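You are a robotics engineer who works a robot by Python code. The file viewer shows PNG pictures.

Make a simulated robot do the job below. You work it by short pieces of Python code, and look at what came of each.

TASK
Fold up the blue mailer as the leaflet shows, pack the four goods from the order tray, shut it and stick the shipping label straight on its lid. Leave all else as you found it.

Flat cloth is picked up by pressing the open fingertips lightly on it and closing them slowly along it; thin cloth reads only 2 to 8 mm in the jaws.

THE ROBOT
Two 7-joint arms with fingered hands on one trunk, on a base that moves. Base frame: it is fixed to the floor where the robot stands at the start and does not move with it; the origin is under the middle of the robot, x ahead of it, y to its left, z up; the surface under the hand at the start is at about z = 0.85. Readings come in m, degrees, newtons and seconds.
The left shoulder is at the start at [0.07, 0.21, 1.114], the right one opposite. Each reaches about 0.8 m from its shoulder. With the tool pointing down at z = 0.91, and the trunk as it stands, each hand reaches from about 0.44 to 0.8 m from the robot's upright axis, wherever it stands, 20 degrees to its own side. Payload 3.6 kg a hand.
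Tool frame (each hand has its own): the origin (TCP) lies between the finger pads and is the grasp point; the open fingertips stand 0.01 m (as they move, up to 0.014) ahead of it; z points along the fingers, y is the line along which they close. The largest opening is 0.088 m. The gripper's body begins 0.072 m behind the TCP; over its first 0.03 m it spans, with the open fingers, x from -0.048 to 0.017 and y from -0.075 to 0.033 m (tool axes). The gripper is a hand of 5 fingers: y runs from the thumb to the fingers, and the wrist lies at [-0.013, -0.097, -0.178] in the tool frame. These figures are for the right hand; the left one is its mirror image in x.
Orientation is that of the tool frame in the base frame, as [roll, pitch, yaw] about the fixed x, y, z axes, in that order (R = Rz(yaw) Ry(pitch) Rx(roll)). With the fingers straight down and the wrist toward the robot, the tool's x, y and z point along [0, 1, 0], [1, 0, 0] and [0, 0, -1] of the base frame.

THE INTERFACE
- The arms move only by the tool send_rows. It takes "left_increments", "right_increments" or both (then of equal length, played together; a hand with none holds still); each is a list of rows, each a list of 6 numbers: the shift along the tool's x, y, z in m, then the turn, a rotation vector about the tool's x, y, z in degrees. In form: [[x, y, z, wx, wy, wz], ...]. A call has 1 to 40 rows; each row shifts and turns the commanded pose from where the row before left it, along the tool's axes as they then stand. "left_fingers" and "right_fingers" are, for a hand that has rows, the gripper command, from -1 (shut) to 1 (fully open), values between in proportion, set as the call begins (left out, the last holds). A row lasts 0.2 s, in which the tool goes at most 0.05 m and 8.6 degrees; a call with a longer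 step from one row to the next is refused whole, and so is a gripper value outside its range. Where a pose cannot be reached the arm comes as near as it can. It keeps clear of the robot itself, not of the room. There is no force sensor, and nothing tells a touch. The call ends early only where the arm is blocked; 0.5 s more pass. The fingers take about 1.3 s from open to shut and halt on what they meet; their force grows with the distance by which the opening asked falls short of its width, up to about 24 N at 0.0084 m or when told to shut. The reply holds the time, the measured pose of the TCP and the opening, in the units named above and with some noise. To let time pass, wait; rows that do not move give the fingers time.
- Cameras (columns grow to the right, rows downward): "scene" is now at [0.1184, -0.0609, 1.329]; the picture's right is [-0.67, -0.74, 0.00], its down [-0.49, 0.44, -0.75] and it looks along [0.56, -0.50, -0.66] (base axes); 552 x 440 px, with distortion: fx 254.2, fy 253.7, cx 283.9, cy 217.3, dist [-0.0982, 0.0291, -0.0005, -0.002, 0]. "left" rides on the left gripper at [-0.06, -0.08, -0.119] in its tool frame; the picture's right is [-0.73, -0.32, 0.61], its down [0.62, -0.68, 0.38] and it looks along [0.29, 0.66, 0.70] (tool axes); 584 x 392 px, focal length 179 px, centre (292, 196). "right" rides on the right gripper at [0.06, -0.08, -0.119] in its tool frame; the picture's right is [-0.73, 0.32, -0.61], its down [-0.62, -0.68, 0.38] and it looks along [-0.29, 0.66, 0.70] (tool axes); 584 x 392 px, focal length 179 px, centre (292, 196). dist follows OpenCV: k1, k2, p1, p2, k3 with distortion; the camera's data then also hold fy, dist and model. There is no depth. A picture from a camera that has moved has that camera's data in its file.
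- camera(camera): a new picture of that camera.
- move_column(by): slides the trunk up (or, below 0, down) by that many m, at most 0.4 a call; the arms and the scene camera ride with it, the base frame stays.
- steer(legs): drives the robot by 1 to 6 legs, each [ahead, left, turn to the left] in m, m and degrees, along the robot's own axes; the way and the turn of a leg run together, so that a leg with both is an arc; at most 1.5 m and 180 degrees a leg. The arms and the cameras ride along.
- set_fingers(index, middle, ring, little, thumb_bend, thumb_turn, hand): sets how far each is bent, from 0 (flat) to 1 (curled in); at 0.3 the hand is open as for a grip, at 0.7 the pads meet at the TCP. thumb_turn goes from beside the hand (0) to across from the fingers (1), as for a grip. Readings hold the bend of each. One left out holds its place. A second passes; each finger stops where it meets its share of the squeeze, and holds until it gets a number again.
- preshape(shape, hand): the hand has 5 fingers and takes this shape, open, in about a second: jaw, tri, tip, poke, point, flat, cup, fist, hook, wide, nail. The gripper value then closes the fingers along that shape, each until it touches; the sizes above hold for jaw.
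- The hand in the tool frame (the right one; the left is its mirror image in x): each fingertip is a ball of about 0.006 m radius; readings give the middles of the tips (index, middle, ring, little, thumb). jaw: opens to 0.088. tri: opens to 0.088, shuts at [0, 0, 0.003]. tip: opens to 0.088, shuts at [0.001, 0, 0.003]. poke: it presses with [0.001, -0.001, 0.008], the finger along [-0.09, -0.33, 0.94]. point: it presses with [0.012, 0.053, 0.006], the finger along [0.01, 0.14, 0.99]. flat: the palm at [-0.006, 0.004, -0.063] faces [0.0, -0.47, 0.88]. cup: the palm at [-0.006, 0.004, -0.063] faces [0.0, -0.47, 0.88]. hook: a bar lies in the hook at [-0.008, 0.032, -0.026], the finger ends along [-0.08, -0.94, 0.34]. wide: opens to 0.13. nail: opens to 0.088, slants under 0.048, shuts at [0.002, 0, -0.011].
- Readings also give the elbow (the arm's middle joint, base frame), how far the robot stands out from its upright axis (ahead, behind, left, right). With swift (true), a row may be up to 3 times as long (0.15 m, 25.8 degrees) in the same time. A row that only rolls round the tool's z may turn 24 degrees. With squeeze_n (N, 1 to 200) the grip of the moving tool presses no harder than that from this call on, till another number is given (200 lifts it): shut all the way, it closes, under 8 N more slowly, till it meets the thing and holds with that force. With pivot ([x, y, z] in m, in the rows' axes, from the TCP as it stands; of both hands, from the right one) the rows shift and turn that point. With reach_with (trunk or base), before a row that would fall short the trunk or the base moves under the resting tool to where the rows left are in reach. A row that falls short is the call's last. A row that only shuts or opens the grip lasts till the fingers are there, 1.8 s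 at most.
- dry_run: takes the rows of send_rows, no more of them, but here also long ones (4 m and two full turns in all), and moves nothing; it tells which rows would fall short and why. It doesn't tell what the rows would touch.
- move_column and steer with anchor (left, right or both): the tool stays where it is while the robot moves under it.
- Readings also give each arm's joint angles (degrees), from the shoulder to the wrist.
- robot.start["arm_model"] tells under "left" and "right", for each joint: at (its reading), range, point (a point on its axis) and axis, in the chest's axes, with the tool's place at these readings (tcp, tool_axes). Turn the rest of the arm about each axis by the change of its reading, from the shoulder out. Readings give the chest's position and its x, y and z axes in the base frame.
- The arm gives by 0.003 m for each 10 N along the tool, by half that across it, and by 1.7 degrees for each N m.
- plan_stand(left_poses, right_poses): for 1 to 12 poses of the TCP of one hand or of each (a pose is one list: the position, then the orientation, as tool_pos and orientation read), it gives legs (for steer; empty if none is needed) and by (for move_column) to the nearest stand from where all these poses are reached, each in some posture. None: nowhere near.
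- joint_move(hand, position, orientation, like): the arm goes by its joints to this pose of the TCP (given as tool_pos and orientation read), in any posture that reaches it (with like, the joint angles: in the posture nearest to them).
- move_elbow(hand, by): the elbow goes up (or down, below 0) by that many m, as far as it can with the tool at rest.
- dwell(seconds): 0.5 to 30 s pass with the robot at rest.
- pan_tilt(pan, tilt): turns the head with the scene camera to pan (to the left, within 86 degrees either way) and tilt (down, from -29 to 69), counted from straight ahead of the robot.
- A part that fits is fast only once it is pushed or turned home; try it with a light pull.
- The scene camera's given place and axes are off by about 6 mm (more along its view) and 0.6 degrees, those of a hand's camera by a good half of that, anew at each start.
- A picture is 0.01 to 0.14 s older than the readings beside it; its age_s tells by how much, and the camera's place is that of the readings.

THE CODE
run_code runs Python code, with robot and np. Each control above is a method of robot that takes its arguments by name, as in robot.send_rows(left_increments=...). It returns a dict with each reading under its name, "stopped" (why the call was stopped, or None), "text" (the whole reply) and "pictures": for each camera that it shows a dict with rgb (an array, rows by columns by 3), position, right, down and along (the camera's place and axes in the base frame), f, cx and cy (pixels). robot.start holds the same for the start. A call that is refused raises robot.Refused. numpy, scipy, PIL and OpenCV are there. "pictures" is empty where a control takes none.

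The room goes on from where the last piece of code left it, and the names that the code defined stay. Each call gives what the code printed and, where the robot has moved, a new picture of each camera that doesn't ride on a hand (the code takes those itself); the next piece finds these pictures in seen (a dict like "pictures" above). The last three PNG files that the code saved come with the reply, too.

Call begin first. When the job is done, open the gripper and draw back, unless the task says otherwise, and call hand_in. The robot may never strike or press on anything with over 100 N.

Request:
begin()

```text
The code runs in /workdir/runs/start0.
t: 0.0
left_tool_pos: [0.5678, -0.0029, 1.0522]
left_orientation: [-179.9, -0.1, 90.1]
left_opening: 0.0873
left_shape: jaw
left_bend: [0.3, 0.3, 0.3, 0.3, 0.3, 0.97]
left_fingertips: [[-0.0048, 0.049, 0.0019], [0.0088, 0.0494, 0.0025], [0.0228, 0.0498, -0.0008], [0.0361, 0.048, -0.0166], [0.0, -0.0497, 0.0015]]
left_joint angles: [109.5, 18.4, -94.1, 90.8, 73.0, -80.9, 74.5]
left_elbow: [0.3535, 0.2779, 1.2119]
right_tool_pos: [0.359, -0.3912, 1.1144]
right_orientation: [-179.8, -0.1, 90.0]
right_opening: 0.0877
right_shape: jaw
right_bend: [0.3, 0.3, 0.3, 0.3, 0.3, 0.97]
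right_fingertips: [[0.0048, 0.0484, 0.0018], [-0.0092, 0.0497, 0.003], [-0.0227, 0.0504, -0.0001], [-0.0356, 0.0481, -0.0153], [-0.0007, -0.0501, 0.001]]
right_joint angles: [41.8, 126.0, -22.4, 125.9, 113.5, -57.9, 20.2]
right_elbow: [-0.0221, -0.4639, 1.2588]
trunk travel left (down, up): [-0.65, 0.29]
robot x, y, heading: [-0.0047, -0.0003, 0.3]
stands out: [0.632, 0.267, 0.339, 0.541]
chest position: [0.002, -0.0013, 1.1136]
chest axes: [[1.0, 0.0, -0.002], [0.0, 1.0, 0.0013], [0.002, -0.0013, 1.0]]
head pan, tilt: [-42.0, 41.3]
at 0 s; pictures: scene
```

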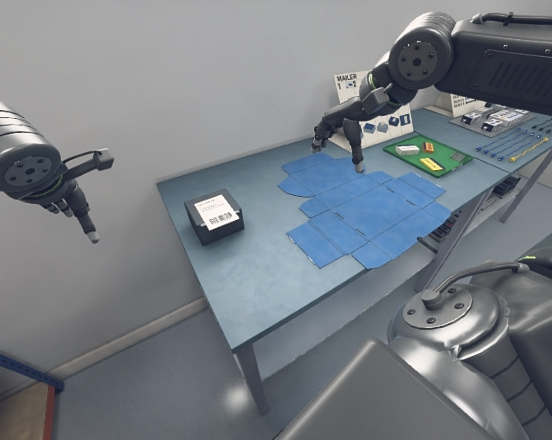

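```python
print(robot.start.keys())
print({k:v for k,v in robot.start.items() if k not in('pictures','text')})
from PIL import Image
def save(p,name,s=2):
    im=Image.fromarray(p['rgb']); im=im.resize((im.width*s,im.height*s),Image.LANCZOS); im.save(name)
for c in ['scene','left','right']:
    r=robot.camera(camera=c)
    p=r['pictures'][c]
    print({k:v for k,v in p.items() if k!='rgb'})
    save(p,c+'.png')
```

```text
dict_keys(['stopped', 'text', 't', 'left_tool_pos', 'left_orientation', 'left_opening', 'left_shape', 'left_bend', 'left_fingertips', 'left_joint angles', 'left_elbow', 'right_tool_pos', 'right_orientation', 'right_opening', 'right_shape', 'right_bend', 'right_fingertips', 'right_joint angles', 'right_elbow', 'trunk travel left (down, up)', 'robot x, y, heading', 'stands out', 'chest position', 'chest axes', 'head pan, tilt', 'pictures', 'arm_model'])
{'stopped': None, 't': 0.0, 'left_tool_pos': [0.5678, -0.0029, 1.0522], 'left_orientation': [-179.9, -0.1, 90.1], 'left_opening': 0.0873, 'left_shape': 'jaw', 'left_bend': [0.3, 0.3, 0.3, 0.3, 0.3, 0.97], 'left_fingertips': [[-0.0048, 0.049, 0.0019], [0.0088, 0.0494, 0.0025], [0.0228, 0.0498, -0.0008], [0.0361, 0.048, -0.0166], [0.0, -0.0497, 0.0015]], 'left_joint angles': [109.5, 18.4, -94.1, 90.8, 73.0, -80.9, 74.5], 'left_elbow': [0.3535, 0.2779, 1.2119], 'right_tool_pos': [0.359, -0.3912, 1.1144], 'right_orientation': [-179.8, -0.1, 90.0], 'right_opening': 0.0877, 'right_shape': 'jaw', 'right_bend': [0.3, 0.3, 0.3, 0.3, 0.3, 0.97], 'right_fingertips': [[0.0048, 0.0484, 0.0018], [-0.0092, 0.0497, 0.003], [-0.0227, 0.0504, -0.0001], [-0.0356, 0.0481, -0.0153], [-0.0007, -0.0501, 0.001]], 'right_joint angles': [41.8, 126.0, -22.4, 125.9, 113.5, -57.9, 20.2], 'right_elbow': [-0.0221, -0.4639, 1.2588], 'trunk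 travel left (down, up)': [-0.65, 0.29], 'robot x, y, heading': [-0.0047, -0.0003, 0.3], 'stands out': [0.632, 0.267, 0.339, 0.541], 'chest position': [0.002, -0.0013, 1.1136], 'chest axes': [[1.0, 0.0, -0.002], [0.0, 1.0, 0.0013], [0.002, -0.0013, 1.0]], 'head pan, tilt': [-42.0, 41.3], 'arm_model': {'left': {'at': [109.47, 18.37, -94.13, 90.85, 73.01, -80.87, 74.51], 'range': [[-66.0, 170.0], [-23.0, 147.0], [-147.0, 147.0], [2.0, 144.0], [-164.0, 164.0], [-81.0, 81.0], [-172.0, 172.0]], 'point': [[0.0678, 0.1438, 0.0001], [0.0678, 0.2117, 0.0], [0.15, 0.2408, 0.0292], [0.3514, 0.281, 0.0986], [0.4061, 0.2011, 0.111], [0.4669, 0.0128, 0.1178], [0.5001, 0.0127, 0.0739]], 'axis': [[0.0, -1.0, 0.0013], [-0.3352, 0.0012, 0.9422], [-0.8941, -0.3156, -0.3177], [0.3129, 0.0671, -0.9474], [-0.307, 0.9511, -0.0341], [-0.7682, -0.2688, -0.5811], [-0.6035, 0.0006, 0.7974]], 'slides': [False, False, False, False, False, False, False], 'tcp': [0.5642, 0.0, -0.0598], 'tool_axes': [[-0.001, 1.0, -0.0015], [1.0, 0.001, 0.0021], [0.0021, -0.0015, -1.0]]}, 'right': {'at': [41.79, 125.98, -22.42, 125.9, 113.53, -57.95, 20.23], 'range': [[-66.0, 170.0], [-23.0, 147.0], [-147.0, 147.0], [2.0, 144.0], [-164.0, 164.0], [-81.0, 81.0], [-172.0, 172.0]], 'point': [[0.0678, -0.1409, 0.0005], [0.0678, -0.2089, 0.0006], [0.0316, -0.2833, 0.0409], [-0.0266, -0.4634, 0.1463], [0.0683, -0.459, 0.1686], [0.2573, -0.401, 0.1799], [0.2906, -0.401, 0.1361]], 'axis': [[0.0, -1.0, 0.0013], [-0.7442, -0.0009, -0.6679], [-0.3924, -0.8086, 0.4383], [-0.2157, 0.5441, 0.8108], [0.9544, 0.2931, 0.0572], [0.2754, -0.938, 0.2105], [0.6043, -0.0014, -0.7968]], 'slides': [False, False, False, False, False, False, False], 'tcp': [0.3548, -0.3887, 0.0024], 'tool_axes': [[0.0001, 1.0, -0.0016], [1.0, -0.0001, 0.0031],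 [0.0031, -0.0016, -1.0]]}}}
{'position': array([ 0.1184, -0.0609,  1.329 ]), 'right': array([-6.690e-01, -7.432e-01,  4.000e-04]), 'down': array([-0.4924,  0.4428, -0.7493]), 'along': array([ 0.5567, -0.5015, -0.6622]), 'f': 254.2, 'cx': 283.9, 'cy': 217.3, 'fy': 253.7, 'dist': array([-0.0982,  0.0291, -0.0005, -0.002 ,  0.    ]), 'model': 'radial', 'age_s': 0.036}
{'position': array([ 0.4886, -0.0639,  1.1717]), 'right': array([-0.3241, -0.7251, -0.6077]), 'down': array([-0.6818,  0.6243, -0.3813]), 'along': array([ 0.6558,  0.2906, -0.6967]), 'f': 178.7, 'cx': 292.0, 'cy': 196.0, 'age_s': 0.024}
{'position': array([ 0.2799, -0.332 ,  1.2326]), 'right': array([ 0.3241, -0.7261,  0.6065]), 'down': array([-0.6824, -0.6234, -0.3817]), 'along': array([ 0.6553, -0.2902, -0.6974]), 'f': 178.7, 'cx': 292.0, 'cy': 196.0, 'age_s': 0.033}
at 0 s; pictures: scene.png, left.png, right.png
```

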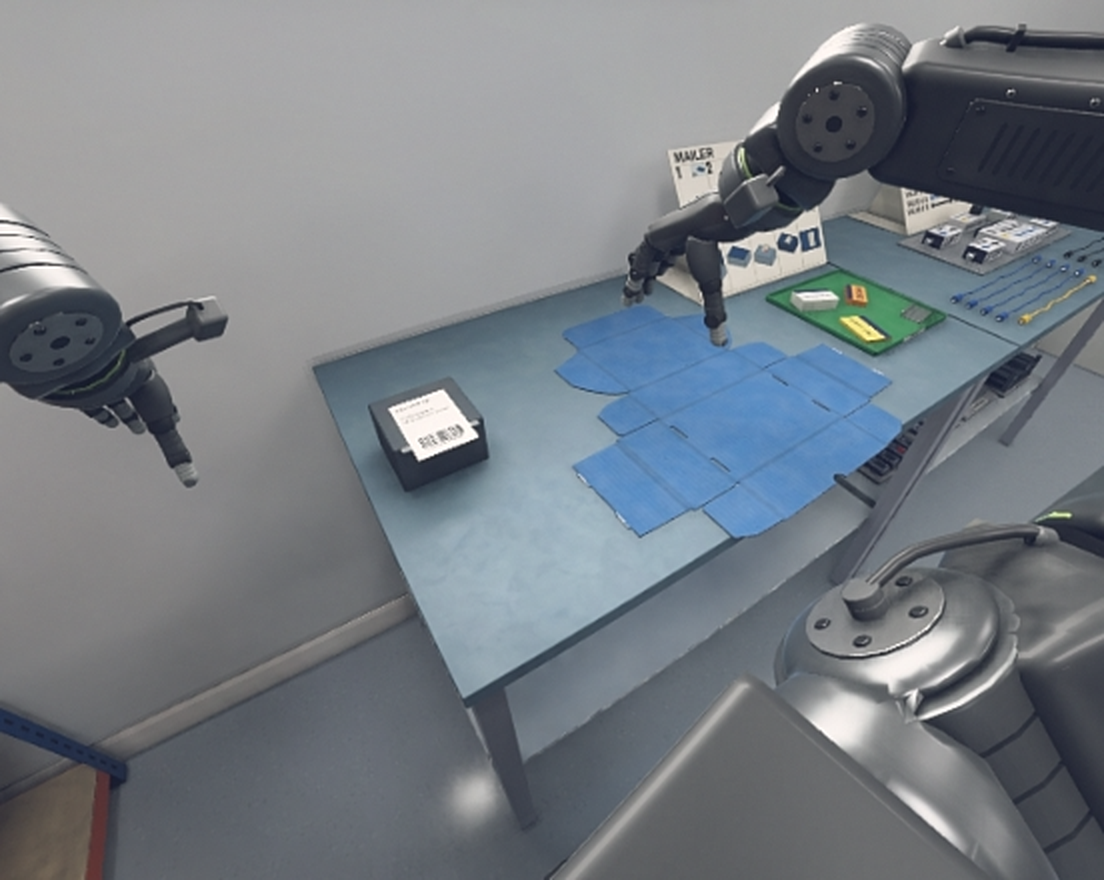

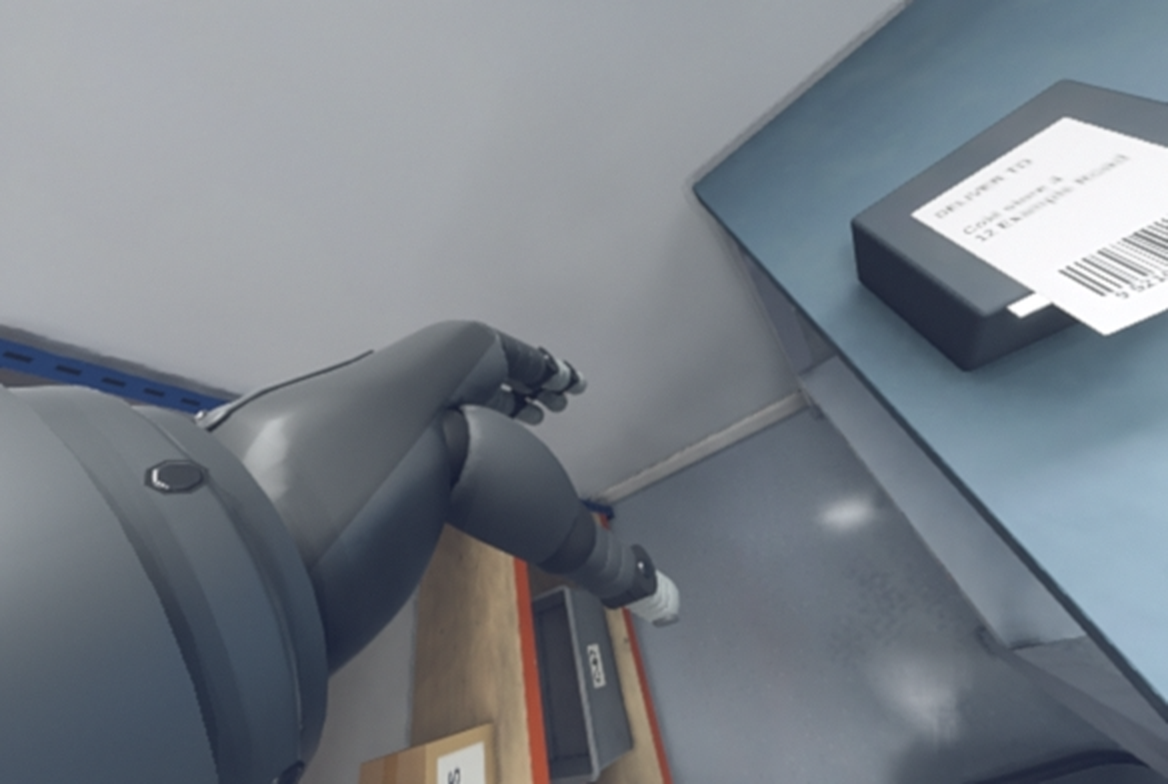

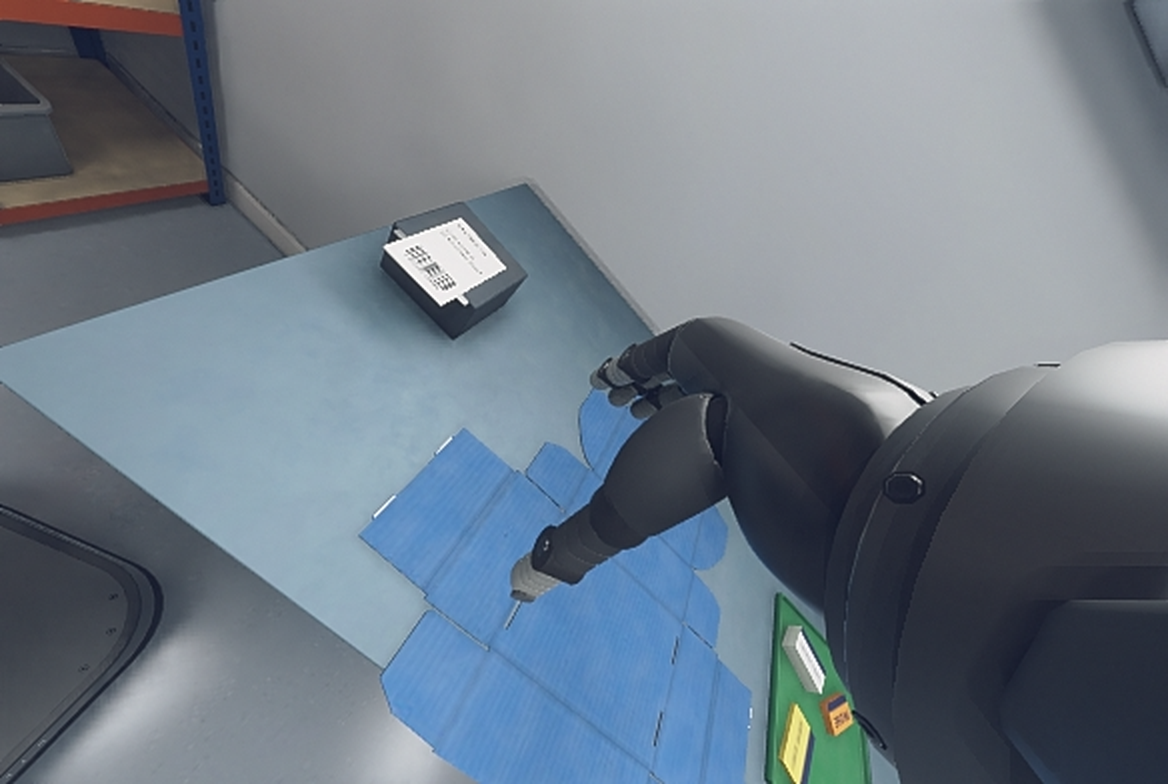

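```python
import cv2
from scipy.spatial.transform import Rotation as Rot
np.set_printoptions(precision=4,suppress=True,linewidth=150)
def KD(p):
    K=np.array([[p['f'],0,p['cx']],[0,p.get('fy',p['f']),p['cy']],[0,0,1.]])
    D=np.array(p.get('dist',np.zeros(5)),float)
    return K,D
def Rc(p): return np.stack([p['right'],p['down'],p['along']],1)
def ray(p,u,v):
    K,D=KD(p)
    x=cv2.undistortPointsIter(np.array([[[u,v]]],float),K,D,None,None,(3,50,1e-9))[0,0]
    d=Rc(p)@np.array([x[0],x[1],1]); return d/np.linalg.norm(d)
def onz(p,u,v,z):
    d=ray(p,u,v); t=(z-p['position'][2])/d[2]; return p['position']+t*d
def proj(p,X):
    X=np.asarray(X,float); sh=X.shape[:-1]
    c=(X.reshape(-1,3)-p['position'])@Rc(p)
    K,D=KD(p)
    z=np.where(c[:,2]>1e-3,c[:,2],np.nan)
    x=c[:,0]/z;y=c[:,1]/z;r2=x*x+y*y
    k=1+D[0]*r2+D[1]*r2*r2+D[4]*r2**3
    xd=x*k+2*D[2]*x*y+D[3]*(r2+2*x*x); yd=y*k+D[2]*(r2+2*y*y)+2*D[3]*x*y
    return np.stack([K[0,0]*xd+K[0,2],K[1,1]*yd+K[1,2]],1).reshape(sh+(2,))
def tri(obs):
    A=np.zeros((3,3));b=np.zeros(3)
    for p,u,v in obs:
        d=ray(p,u,v);M=np.eye(3)-np.outer(d,d);A+=M;b+=M@p['position']
    X=np.linalg.solve(A,b)
    return X,[np.round(proj(p,X)-[u,v],1) for p,u,v in obs]
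def topdown(p,z,xr,yr,res=0.001,grid=0.05,name=None):
    # image: up = +x, left = +y
    xs=np.arange(xr[1],xr[0],-res); ys=np.arange(yr[1],yr[0],-res)
    X,Y=np.meshgrid(xs,ys,indexing='ij')
    uv=proj(p,np.stack([X,Y,np.full_like(X,z)],-1)); uv=np.nan_to_num(uv,nan=-100).astype(np.float32)
    im=cv2.remap(p['rgb'],uv[...,0],uv[...,1],cv2.INTER_CUBIC)
    if grid:
        ov=im.copy()
        for x in np.arange(np.ceil(xr[0]/grid)*grid,xr[1],grid):
            r=int(round((xr[1]-x)/res)); cv2.line(ov,(0,r),(im.shape[1],r),(255,255,0),1); cv2.putText(im,'%.2f'%x,(2,r-2),0,0.4,(255,0,0),1);cv2.putText(ov,'%.2f'%x,(2,r-2),0,0.4,(255,0,0),1)
        for y in np.arange(np.ceil(yr[0]/grid)*grid,yr[1],grid):
            c=int(round((yr[1]-y)/res)); cv2.line(ov,(c,0),(c,im.shape[0]),(255,255,0),1); cv2.putText(im,'%.2f'%y,(c+2,12),0,0.35,(255,0,0),1);cv2.putText(ov,'%.2f'%y,(c+2,12),0,0.35,(255,0,0),1)
        im=cv2.addWeighted(im,0.75,ov,0.25,0)
    if name: Image.fromarray(im).save(name)
    return im
def cam(c): return robot.camera(camera=c)['pictures'][c]
P={c:cam(c) for c in ['scene','left','right']}
topdown(P['scene'],0.85,(0.1,0.9),(-1.2,0.1),name='a.png')
topdown(P['right'],0.85,(0.1,0.9),(-1.2,0.1),name='b.png')
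```

```text
at 0 s; pictures: a.png, b.png
```

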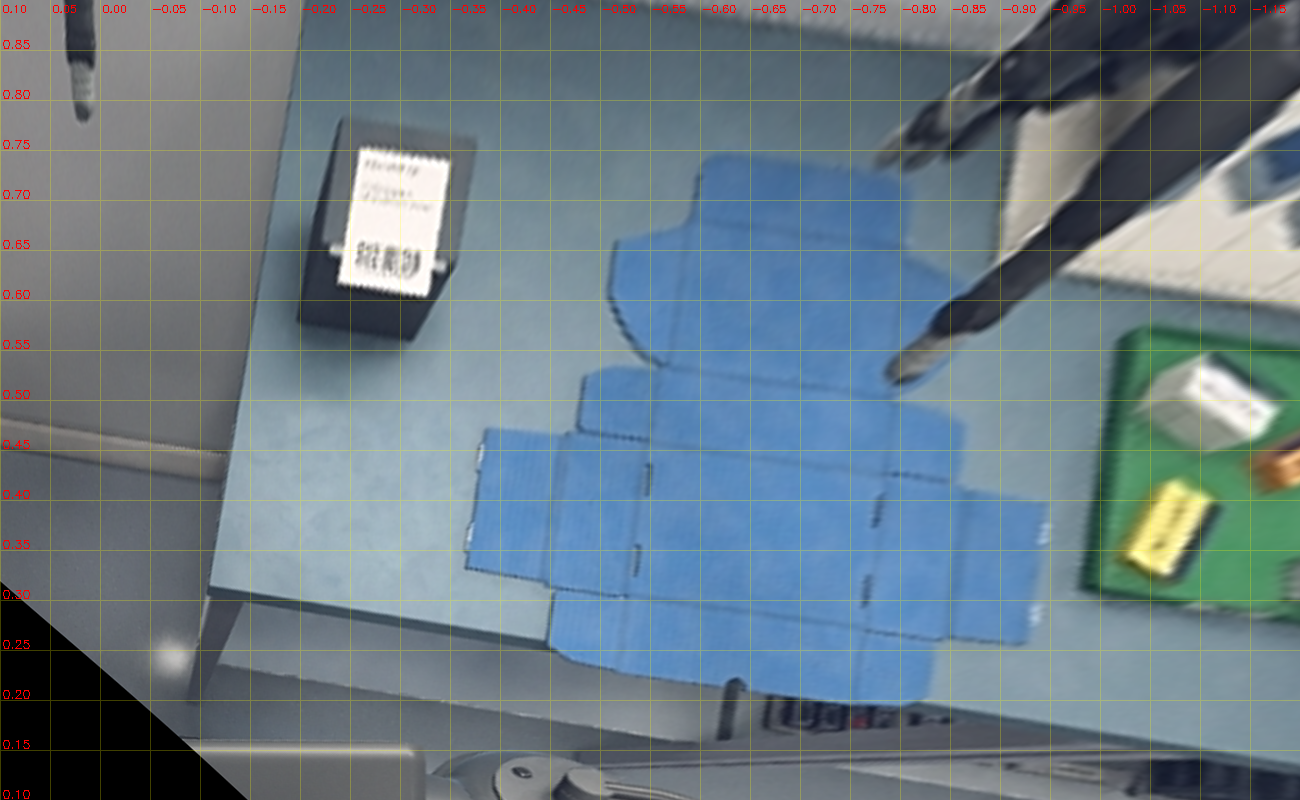

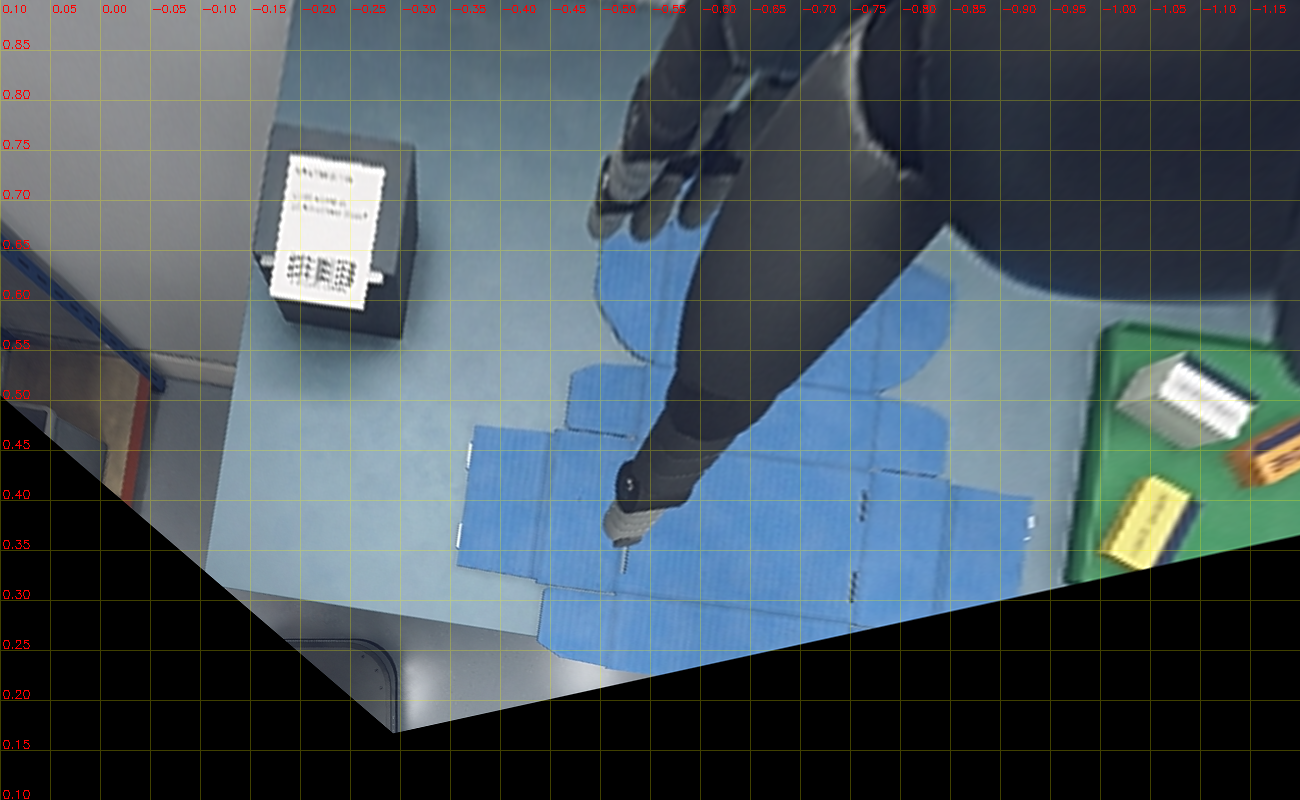

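```python
ims=[]
for pan,tilt in [(-86,45),(-86,10),(0,40),(80,40)]:
    r=robot.pan_tilt(pan=pan,tilt=tilt)
    p=cam('scene'); ims.append(p['rgb'])
Image.fromarray(np.vstack([np.hstack(ims[:2]),np.hstack(ims[2:])])).save('a.png')
print(r['text'])
```

```text
t: 6.8
left_tool_pos: [0.5675, -0.0027, 1.0525]
left_orientation: [-179.8, -0.1, 90.1]
left_opening: 0.0873
left_shape: jaw
left_bend: [0.3, 0.3, 0.3, 0.3, 0.3, 0.97]
left_fingertips: [[-0.0048, 0.049, 0.0019], [0.0088, 0.0494, 0.0025], [0.0228, 0.0498, -0.0008], [0.0361, 0.048, -0.0166], [0.0, -0.0497, 0.0015]]
left_joint angles: [109.5, 18.4, -94.1, 90.8, 73.1, -81.0, 74.5]
left_elbow: [0.3541, 0.2785, 1.2109]
right_tool_pos: [0.3587, -0.391, 1.1145]
right_orientation: [-179.8, -0.1, 90.0]
right_opening: 0.0877
right_shape: jaw
right_bend: [0.3, 0.3, 0.3, 0.3, 0.3, 0.97]
right_fingertips: [[0.0048, 0.0484, 0.0018], [-0.0092, 0.0497, 0.003], [-0.0227, 0.0504, -0.0001], [-0.0356, 0.0481, -0.0153], [-0.0007, -0.0501, 0.001]]
right_joint angles: [41.8, 126.0, -22.4, 125.9, 113.6, -58.0, 20.2]
right_elbow: [-0.0221, -0.4639, 1.2588]
trunk travel left (down, up): [-0.65, 0.29]
robot x, y, heading: [-0.0047, -0.0003, 0.3]
stands out: [0.632, 0.267, 0.339, 0.541]
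chest position: [0.002, -0.0013, 1.1136]
chest axes: [[1.0, 0.0, -0.002], [0.0, 1.0, 0.0012], [0.002, -0.0012, 1.0]]
head pan, tilt: [79.9, 40.1]
at 7 s; pictures: scene, a.png
```

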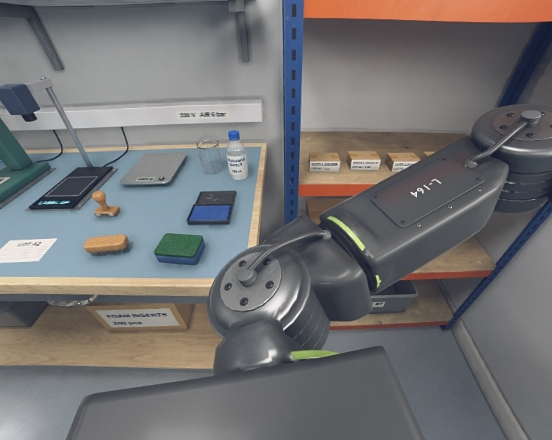

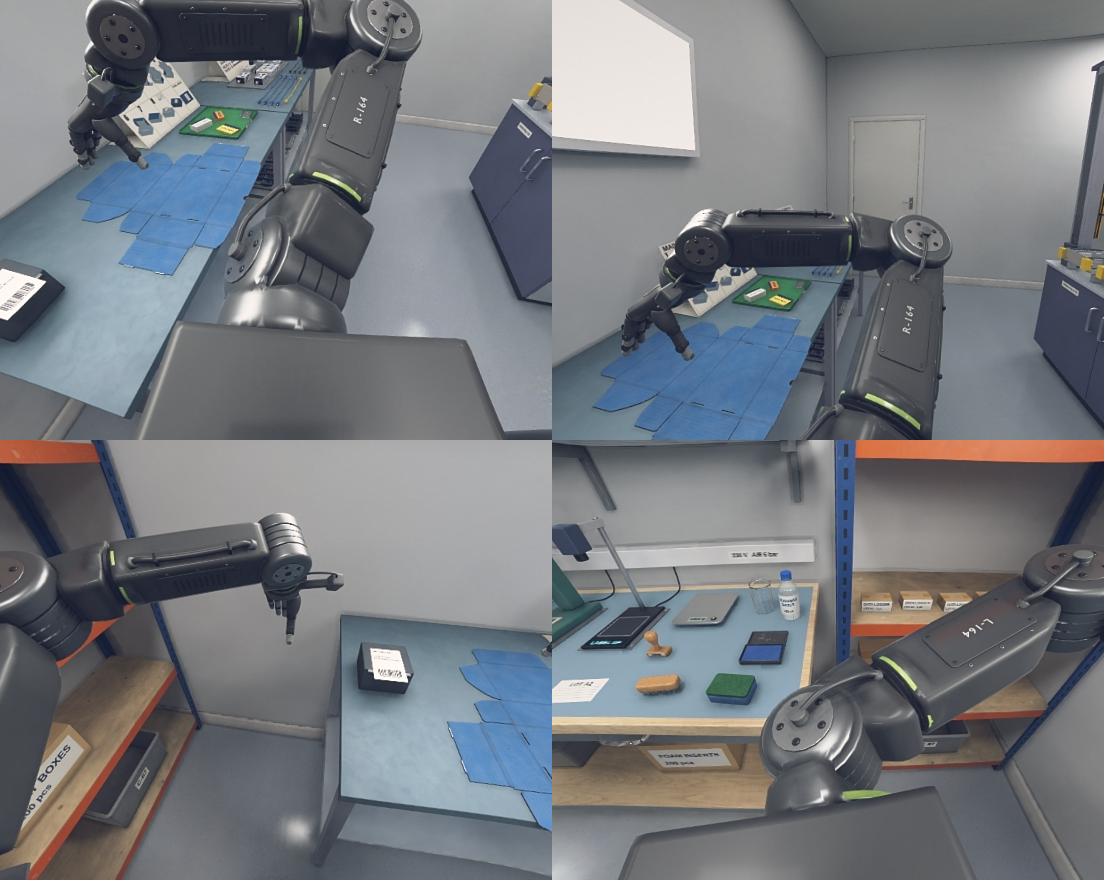

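```python
r=robot.pan_tilt(pan=0,tilt=45)
r=robot.steer(legs=[[-0.08,0,-9.0],[0.02,-0.585,0]])
print(r['text'])
save(cam('scene'),'a.png'); save(cam('right'),'b.png'); 
```

```text
t: 12.8
left_tool_pos: [0.4128, -0.6451, 1.0521]
left_orientation: [-179.8, -0.2, 81.2]
left_opening: 0.0873
left_shape: jaw
left_bend: [0.3, 0.3, 0.3, 0.3, 0.3, 0.97]
left_fingertips: [[-0.0048, 0.049, 0.0019], [0.0088, 0.0494, 0.0025], [0.0228, 0.0498, -0.0008], [0.0361, 0.048, -0.0166], [0.0, -0.0497, 0.0015]]
left_joint angles: [109.4, 18.6, -94.1, 91.0, 73.1, -80.9, 74.4]
left_elbow: [0.245, -0.3313, 1.2114]
right_tool_pos: [0.1467, -0.9957, 1.1137]
right_orientation: [-179.8, -0.2, 81.1]
right_opening: 0.0875
right_shape: jaw
right_bend: [0.3, 0.3, 0.3, 0.3, 0.3, 0.97]
right_fingertips: [[0.0048, 0.0484, 0.0018], [-0.0092, 0.0497, 0.003], [-0.0227, 0.0504, -0.0001], [-0.0356, 0.0481, -0.0153], [-0.0007, -0.0501, 0.001]]
right_joint angles: [41.7, 126.1, -22.1, 126.1, 113.6, -58.1, 20.5]
right_elbow: [-0.2412, -1.0098, 1.2613]
trunk travel left (down, up): [-0.65, 0.29]
robot x, y, heading: [-0.1471, -0.5522, -9.0]
stands out: [0.632, 0.267, 0.339, 0.543]
chest position: [-0.1458, -0.5593, 1.1146]
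chest axes: [[0.9881, -0.1535, -0.0018], [0.1535, 0.9881, 0.003], [0.0014, -0.0032, 1.0]]
head pan, tilt: [0.0, 44.9]
at 13 s; pictures: scene, a.png, b.png
```

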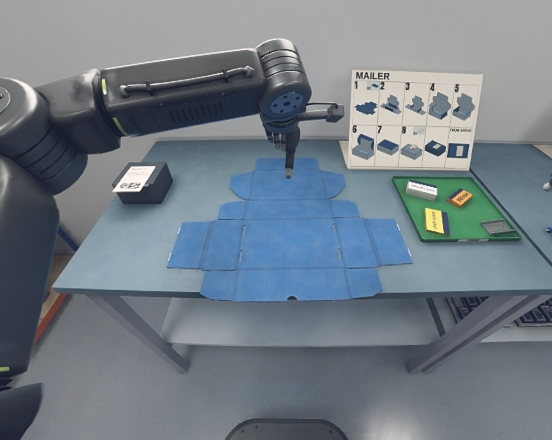

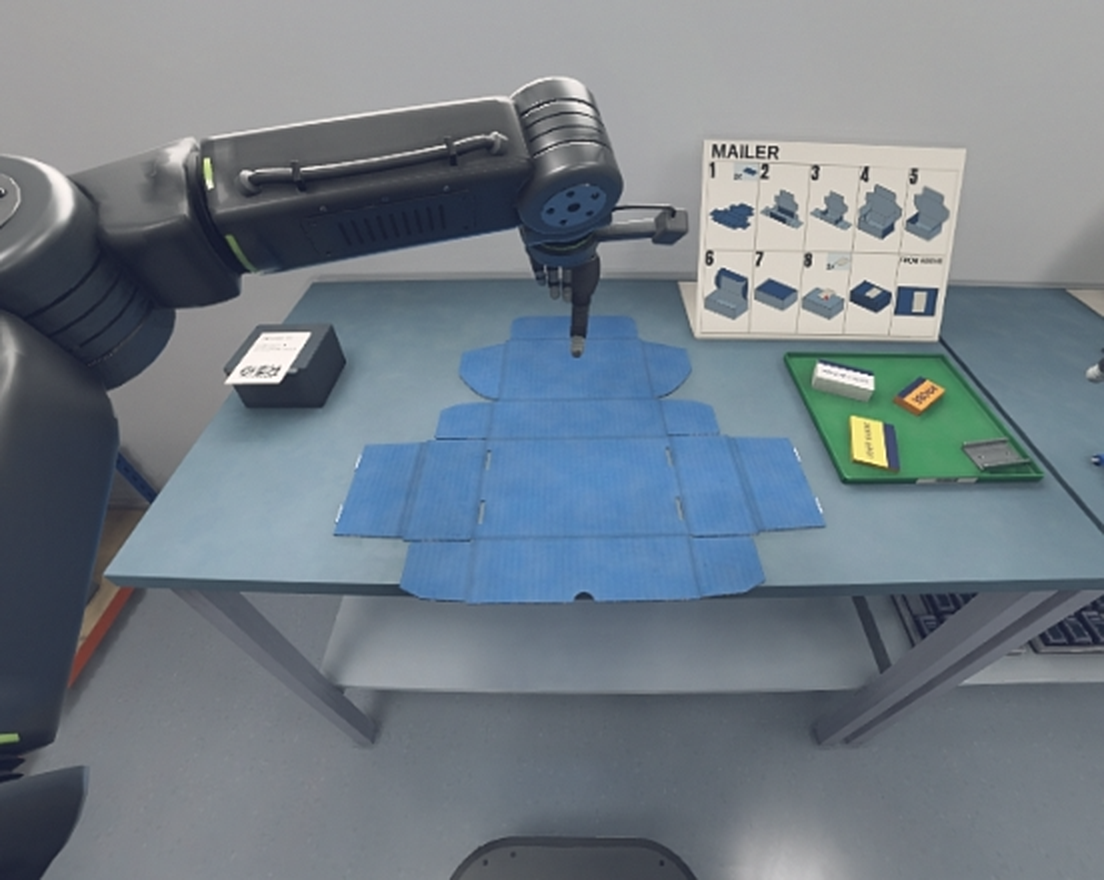

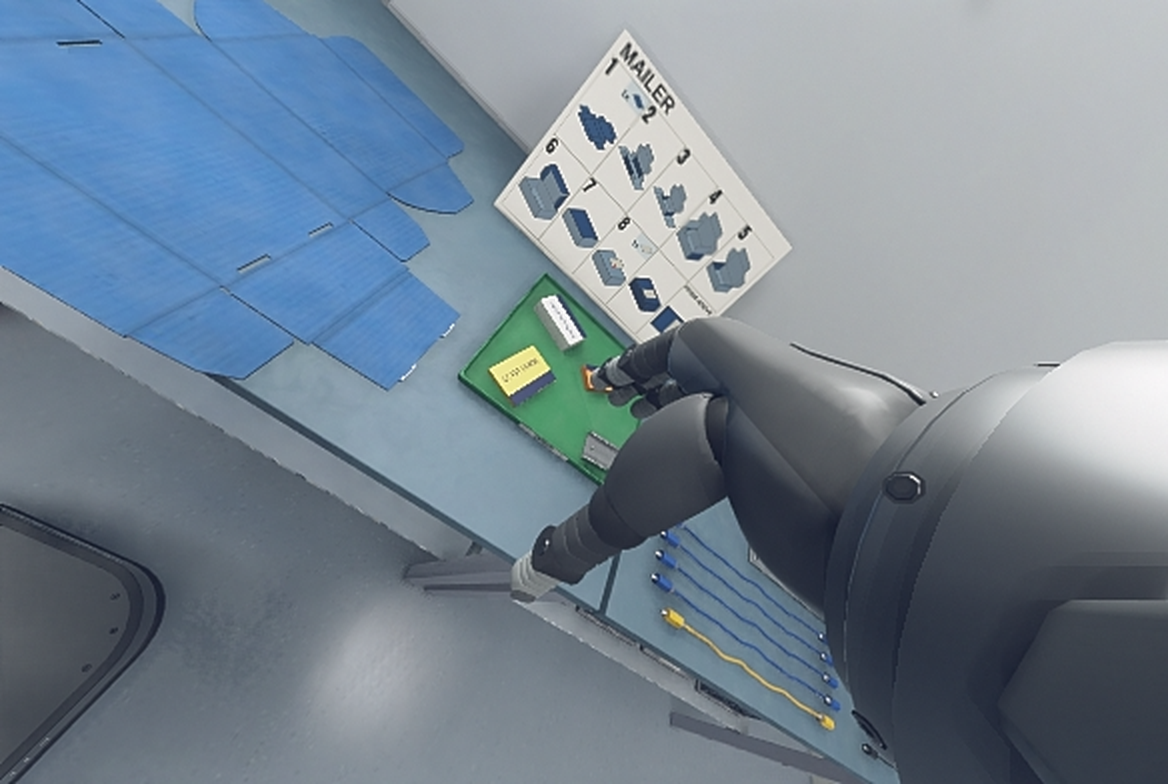

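```python
# work frame W: origin under the robot now, x ahead (heading -9 deg)
W0=np.array([-0.147,-0.556,0.]); RW=Rot.from_euler('z',-9.0,degrees=True).as_matrix()
def toW(p): return RW.T@(np.asarray(p,float)-W0)
def frW(p): return RW@np.asarray(p,float)+W0
def picW(p):
    q=dict(p); q['position']=toW(p['position'])
    for k in('right','down','along'): q[k]=RW.T@np.asarray(p[k])
    return q
S={}
def upd(r):
    S['r']=r; return r
def cam(c):
    r=upd(robot.camera(camera=c)); return picW(r['pictures'][c])
def pose(h,r=None):
    r=r or S['r']
    return toW(r[h+'_tool_pos']), RW.T@Rot.from_euler('xyz',r[h+'_orientation'],degrees=True).as_matrix()
CMD={}
def sync(h=None):
    for k in ([h] if h else ['left','right']): CMD[k]=pose(k)
def rot(ax,a): return Rot.from_euler(ax,a,degrees=True).as_matrix()
DOWN=np.array([[0,1,0],[1,0,0],[0,0,-1.]]).T
def tips(h,r=None):
    r=r or S['r']; p,R=pose(h,r); return p+np.array(r[h+'_fingertips'])@R.T
def st():
    r=S['r']
    for h in('left','right'):
        p,R=pose(h); 
        e=''
        if h in CMD: e='err %s %.1fdeg'%(np.round((p-CMD[h][0])*1000,1),np.degrees(Rot.from_matrix(CMD[h][1].T@R).magnitude()))
        print(h,p,'z',np.round(R[:,2],2),'y',np.round(R[:,1],2),'open',r[h+'_opening'],e,'q',r[h+'_joint angles'])
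    print('t',r['t'],'stopped',r['stopped'],'chest',toW(r['chest position']))
p=cam('scene'); sync(); st()
topdown(p,0.85,(0.3,1.1),(-0.8,0.6),name='a.png')
for uv in [(350,168),(469,171),(351,70),(483,74),(341,141)]: print(onz(p,*uv,0.85))
```

```text
Traceback (most recent call last):
  File "code5", line 33, in <module>
    p=cam('scene'); sync(); st()
                    ~~~~^^
  File "code5", line 20, in sync
    for k in ([h] if h else ['left','right']): CMD[k]=pose(k)
                                                      ~~~~^^^
  File "code5", line 17, in pose
    return toW(r[h+'_tool_pos']), RW.T@Rot.from_euler('xyz',r[h+'_orientation'],degrees=True).as_matrix()
               ~^^^^^^^^^^^^^^^
KeyError: 'left_tool_pos'
at 13 s; pictures: none, as the robot has not moved
```

```python
print(S['r'].keys(), S['r']['text'])
def cam(c):
    r=robot.camera(camera=c); return picW(r['pictures'][c])
upd(robot.dwell(seconds=0.5))
p=cam('scene'); sync(); st()
topdown(p,0.85,(0.3,1.1),(-0.8,0.6),name='a.png')
for uv in [(350,168),(469,171),(351,70),(483,74),(341,141)]: print(onz(p,*uv,0.85))
```

```text
dict_keys(['stopped', 'text', 'taken', 'pictures']) taken
left [0.5671 0.     1.052 ] z [-0.  0. -1.] y [ 1.  0. -0.] open 0.0873 err [0. 0. 0.] 0.0deg q [109.5, 18.3, -94.1, 90.7, 73.1, -80.9, 74.4]
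right [ 0.3591 -0.388   1.1134] z [-0.  0. -1.] y [ 1.  0. -0.] open 0.0875 err [0. 0. 0.] 0.0deg q [41.8, 126.0, -22.5, 125.9, 113.6, -58.0, 20.2]
t 13.3 stopped None chest [0.0014 0.0009 1.1141]
[ 0.8412 -0.2154  0.85  ]
[ 0.8355 -0.6332  0.85  ]
[ 2.0436 -0.4555  0.85  ]
[ 2.082  -1.4406  0.85  ]
[ 1.0247 -0.2153  0.85  ]
at 13 s; pictures: scene, a.png
```

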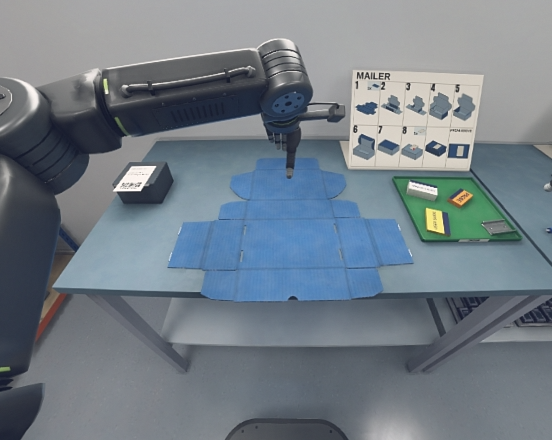

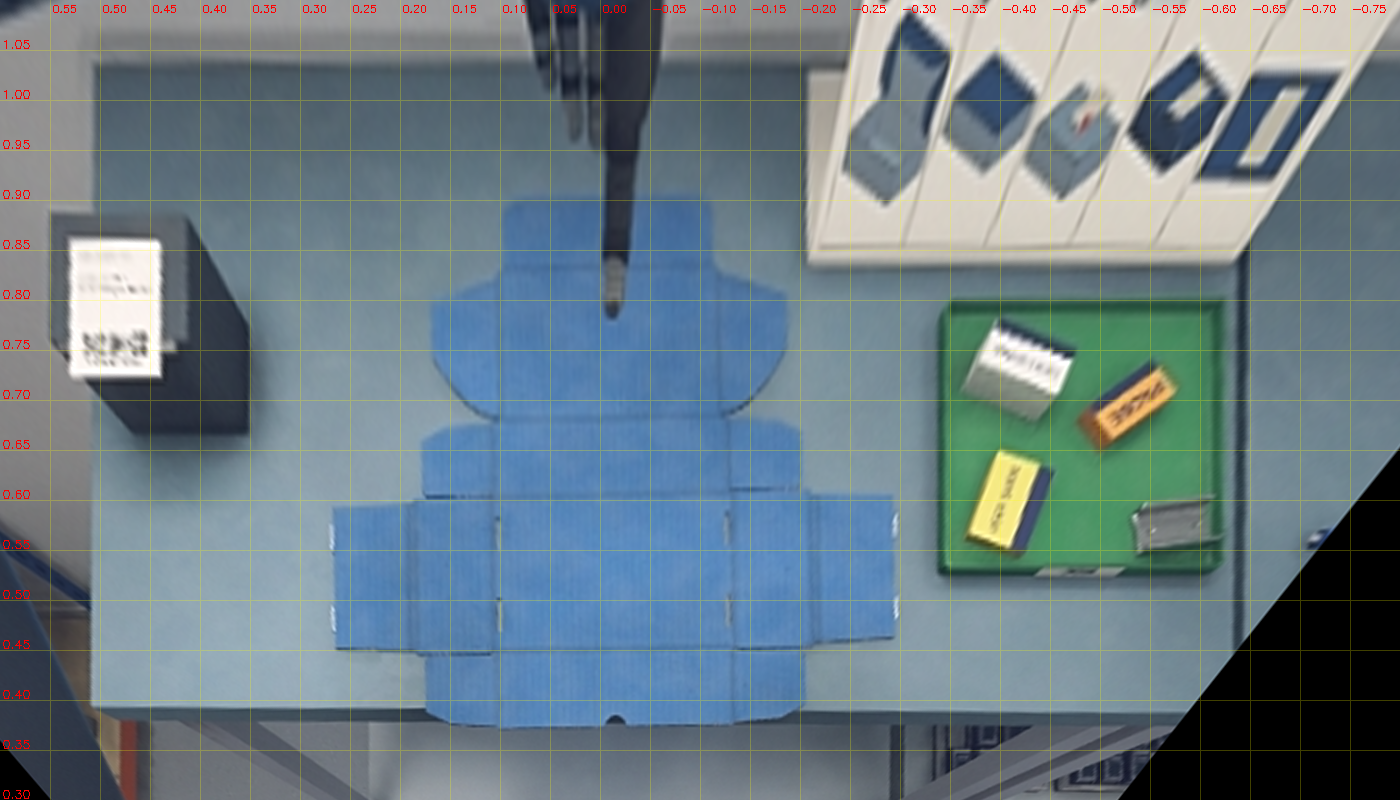

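```python
from scipy.optimize import least_squares
from scipy.spatial.transform import Slerp
AM=robot.start['arm_model']
def chestT(r=None):
    r=r or S['r']; return toW(r['chest position']), RW.T@np.array(r['chest axes']).T
def fk(h,q,ch=None,full=False):
    m=AM[h]; R=np.eye(3); t=np.zeros(3); pts=[]
    for i in range(7):
        a=np.array(m['axis'][i]); a/=np.linalg.norm(a); p=np.array(m['point'][i])
        pts.append(R@p+t)
        Ri=Rot.from_rotvec(a*np.radians(q[i]-m['at'][i])).as_matrix()
        t=t+R@(p-Ri@p); R=R@Ri
    cp,cR=ch or chestT()
    P=cR@(R@np.array(m['tcp'])+t)+cp; RR=cR@R@np.array(m['tool_axes']).T
    if full: return P,RR,np.array(pts)@cR.T+cp
    return P,RR
def ik(h,p,R,q0=None,ch=None,w=0.0005,margin=3):
    q0=np.array(S['r'][h+'_joint angles'] if q0 is None else q0,float); rg=np.array(AM[h]['range']); ch=ch or chestT()
    lo=rg[:,0]+margin;hi=rg[:,1]-margin
    def f(q):
        P,RR=fk(h,q,ch); return np.r_[(P-p)*10,Rot.from_matrix(RR@R.T).as_rotvec(),w*np.radians(q-q0)]
    s=least_squares(f,np.clip(q0,lo+.01,hi-.01),bounds=(lo,hi),x_scale=50,max_nfev=60)
    return s.x,np.linalg.norm(s.fun[:3])/10,np.degrees(np.linalg.norm(s.fun[3:6]))
for h in('left','right'): print(fk(h,S['r'][h+'_joint angles'],full=True))
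def interp(a,b,n):
    sl=Slerp([0,1],Rot.from_matrix([a[1],b[1]]))
    return [(a[0]+(b[0]-a[0])*(i/n),sl(i/n).as_matrix()) for i in range(1,n+1)]
def nsteps(a,b,v,w):
    return max(1,int(np.ceil(max(np.linalg.norm(b[0]-a[0])/v,np.degrees(Rot.from_matrix(a[1].T@b[1]).magnitude())/w)-1e-6)))
def torows(a,path):
    rows=[]
    for b in path:
        rows.append([float(x) for x in np.r_[a[1].T@(b[0]-a[0]),np.degrees(Rot.from_matrix(a[1].T@b[1]).as_rotvec())]]); a=b
    return rows
def play(paths,fl=None,fr=None,dry=False,**kw):
    # paths: {hand:[(p,R),...]} equal length
    n=len(next(iter(paths.values())))
    cur=dict(CMD)
    for i in range(0,n,40):
        a={}
        for h,pt in paths.items(): a[h+'_increments']=torows(cur[h],pt[i:i+40]); 
        if dry:
            r=robot.dry_run(**a); print(r['text']); return r
        if i==0:
            if fl is not None: a['left_fingers']=fl
            if fr is not None: a['right_fingers']=fr
        r=upd(robot.send_rows(**a,**kw))
        for h,pt in paths.items(): cur[h]=pt[i:i+40][-1]; CMD[h]=cur[h]
        if r['stopped']:
            print('STOPPED',r['stopped']); 
            for h in paths: sync(h)
            return r
    return r
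def go(left=None,right=None,v=0.03,w=7,fl=None,fr=None,dry=False,**kw):
    # each: (p,R) or list of such waypoints (None = keep); both lists equal length
    T={h:(x if isinstance(x,list) else [x]) for h,x in(('left',left),('right',right)) if x is not None}
    cur={h:CMD[h] for h in T}; paths={h:[] for h in T}
    for k in range(len(next(iter(T.values())))):
        tg={h:(cur[h][0] if T[h][k][0] is None else np.array(T[h][k][0],float), cur[h][1] if T[h][k][1] is None else T[h][k][1]) for h in T}
        n=max(nsteps(cur[h],tg[h],v,w) for h in T)
        for h in T: paths[h]+=interp(cur[h],tg[h],n); cur[h]=tg[h]
    return play(paths,fl,fr,dry,**kw)
CAMP={'right':np.array([0.06,-0.08,-0.119]),'left':np.array([-0.06,-0.08,-0.119])}
def rect(p,o,ex,ey,w,h,res,name=None):
    U,V=np.meshgrid(np.arange(0,w,res),np.arange(0,h,res))
    X=np.array(o)+U[...,None]*np.array(ex)+V[...,None]*np.array(ey)
    uv=np.nan_to_num(proj(p,X),nan=-100).astype(np.float32)
    im=cv2.remap(p['rgb'],uv[...,0],uv[...,1],cv2.INTER_CUBIC)
    if name: Image.fromarray(im).save(name)
    return im
# leaflet top corners: y stays the same
for uv,y in [((351,70),-0.215),((483,74),-0.633)]:
    d=ray(p,*uv); print(p['position']+d*(y-p['position'][1])/d[1])
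R1=rot('y',-35)@DOWN
print(ik('right',np.array([0.66,-0.50,1.05]),R1))
```

```text
(array([0.5656, 0.0025, 1.0536]), array([[-0.0037,  1.    , -0.0007],
       [ 1.    ,  0.0037,  0.0004],
       [ 0.0004, -0.0007, -1.    ]]), array([[0.0688, 0.1449, 1.1143],
       [0.0686, 0.2128, 1.1143],
       [0.1508, 0.242 , 1.1435],
       [0.3522, 0.2824, 1.2127],
       [0.4072, 0.2027, 1.2249],
       [0.4688, 0.0146, 1.2315],
       [0.5019, 0.0147, 1.1875]]))
(array([ 0.3569, -0.3869,  1.1147]), array([[-0.0022,  1.    , -0.001 ],
       [ 1.    ,  0.0022,  0.001 ],
       [ 0.001 , -0.001 , -1.    ]]), array([[ 0.0696, -0.1398,  1.1142],
       [ 0.0698, -0.2078,  1.1142],
       [ 0.0338, -0.2823,  1.1545],
       [-0.0237, -0.4627,  1.2597],
       [ 0.0713, -0.4582,  1.2817],
       [ 0.2602, -0.3998,  1.2926],
       [ 0.2933, -0.3996,  1.2486]]))
[ 1.0382 -0.215   1.0997]
[ 0.9921 -0.633   1.1153]
(array([ 58.7187,  67.3106, -39.2498,  74.7121,  72.9731, -35.0522,  -0.51  ]), np.float64(7.238360713774726e-08), np.float64(1.2505709072266661e-05))
at 13 s; pictures: none, as the robot has not moved
```

```python
upd(robot.steer(legs=[[0.12,-0.15,0]])); sync(); st()
R1=rot('y',-10)@DOWN
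print(ik('right',np.array([0.78,-0.56,1.06]),R1))
go(right=(np.array([0.78,-0.56,1.06]),R1)); st()
p=cam('right'); save(p,'a.png')
ey=np.array([-0.17,0,-0.26]);ey/=np.linalg.norm(ey)
rect(p,[1.02,-0.2,1.125],[0,-1,0],ey,0.46,0.34,0.00035,'b.png')
```

```text
left [ 0.6903 -0.147   1.0523] z [-0. -0. -1.] y [ 1.    0.01 -0.  ] open 0.0873 err [0. 0. 0.] 0.0deg q [109.5, 18.4, -94.1, 90.8, 73.0, -80.9, 74.4]
right [ 0.4814 -0.5369  1.1147] z [-0.  0. -1.] y [ 1.    0.01 -0.  ] open 0.0875 err [0. 0. 0.] 0.0deg q [41.8, 126.0, -22.4, 125.9, 113.6, -58.0, 20.2]
t 15.6 stopped None chest [ 0.123  -0.1491  1.1137]
(array([ 81.6904,  55.8664, -55.0231,  71.3319,  66.7877, -68.5387,  10.932 ]), np.float64(6.653353855736088e-07), np.float64(9.221711160784397e-05))
left [ 0.6895 -0.1465  1.0523] z [-0. -0. -1.] y [ 1.    0.01 -0.  ] open 0.0873 err [-0.8  0.5  0. ] 0.0deg q [109.6, 18.4, -94.1, 91.1, 73.1, -81.1, 74.7]
right [ 0.7802 -0.561   1.0586] z [ 0.17  0.   -0.99] y [ 0.99 -0.    0.17] open 0.0875 err [ 0.2 -1.  -1.4] 0.3deg q [-43.9, 131.5, 30.4, 72.3, 116.8, -33.9, 10.0]
t 18.4 stopped None chest [ 0.1254 -0.1498  1.1139]
at 18 s; pictures: scene, a.png, b.png
```

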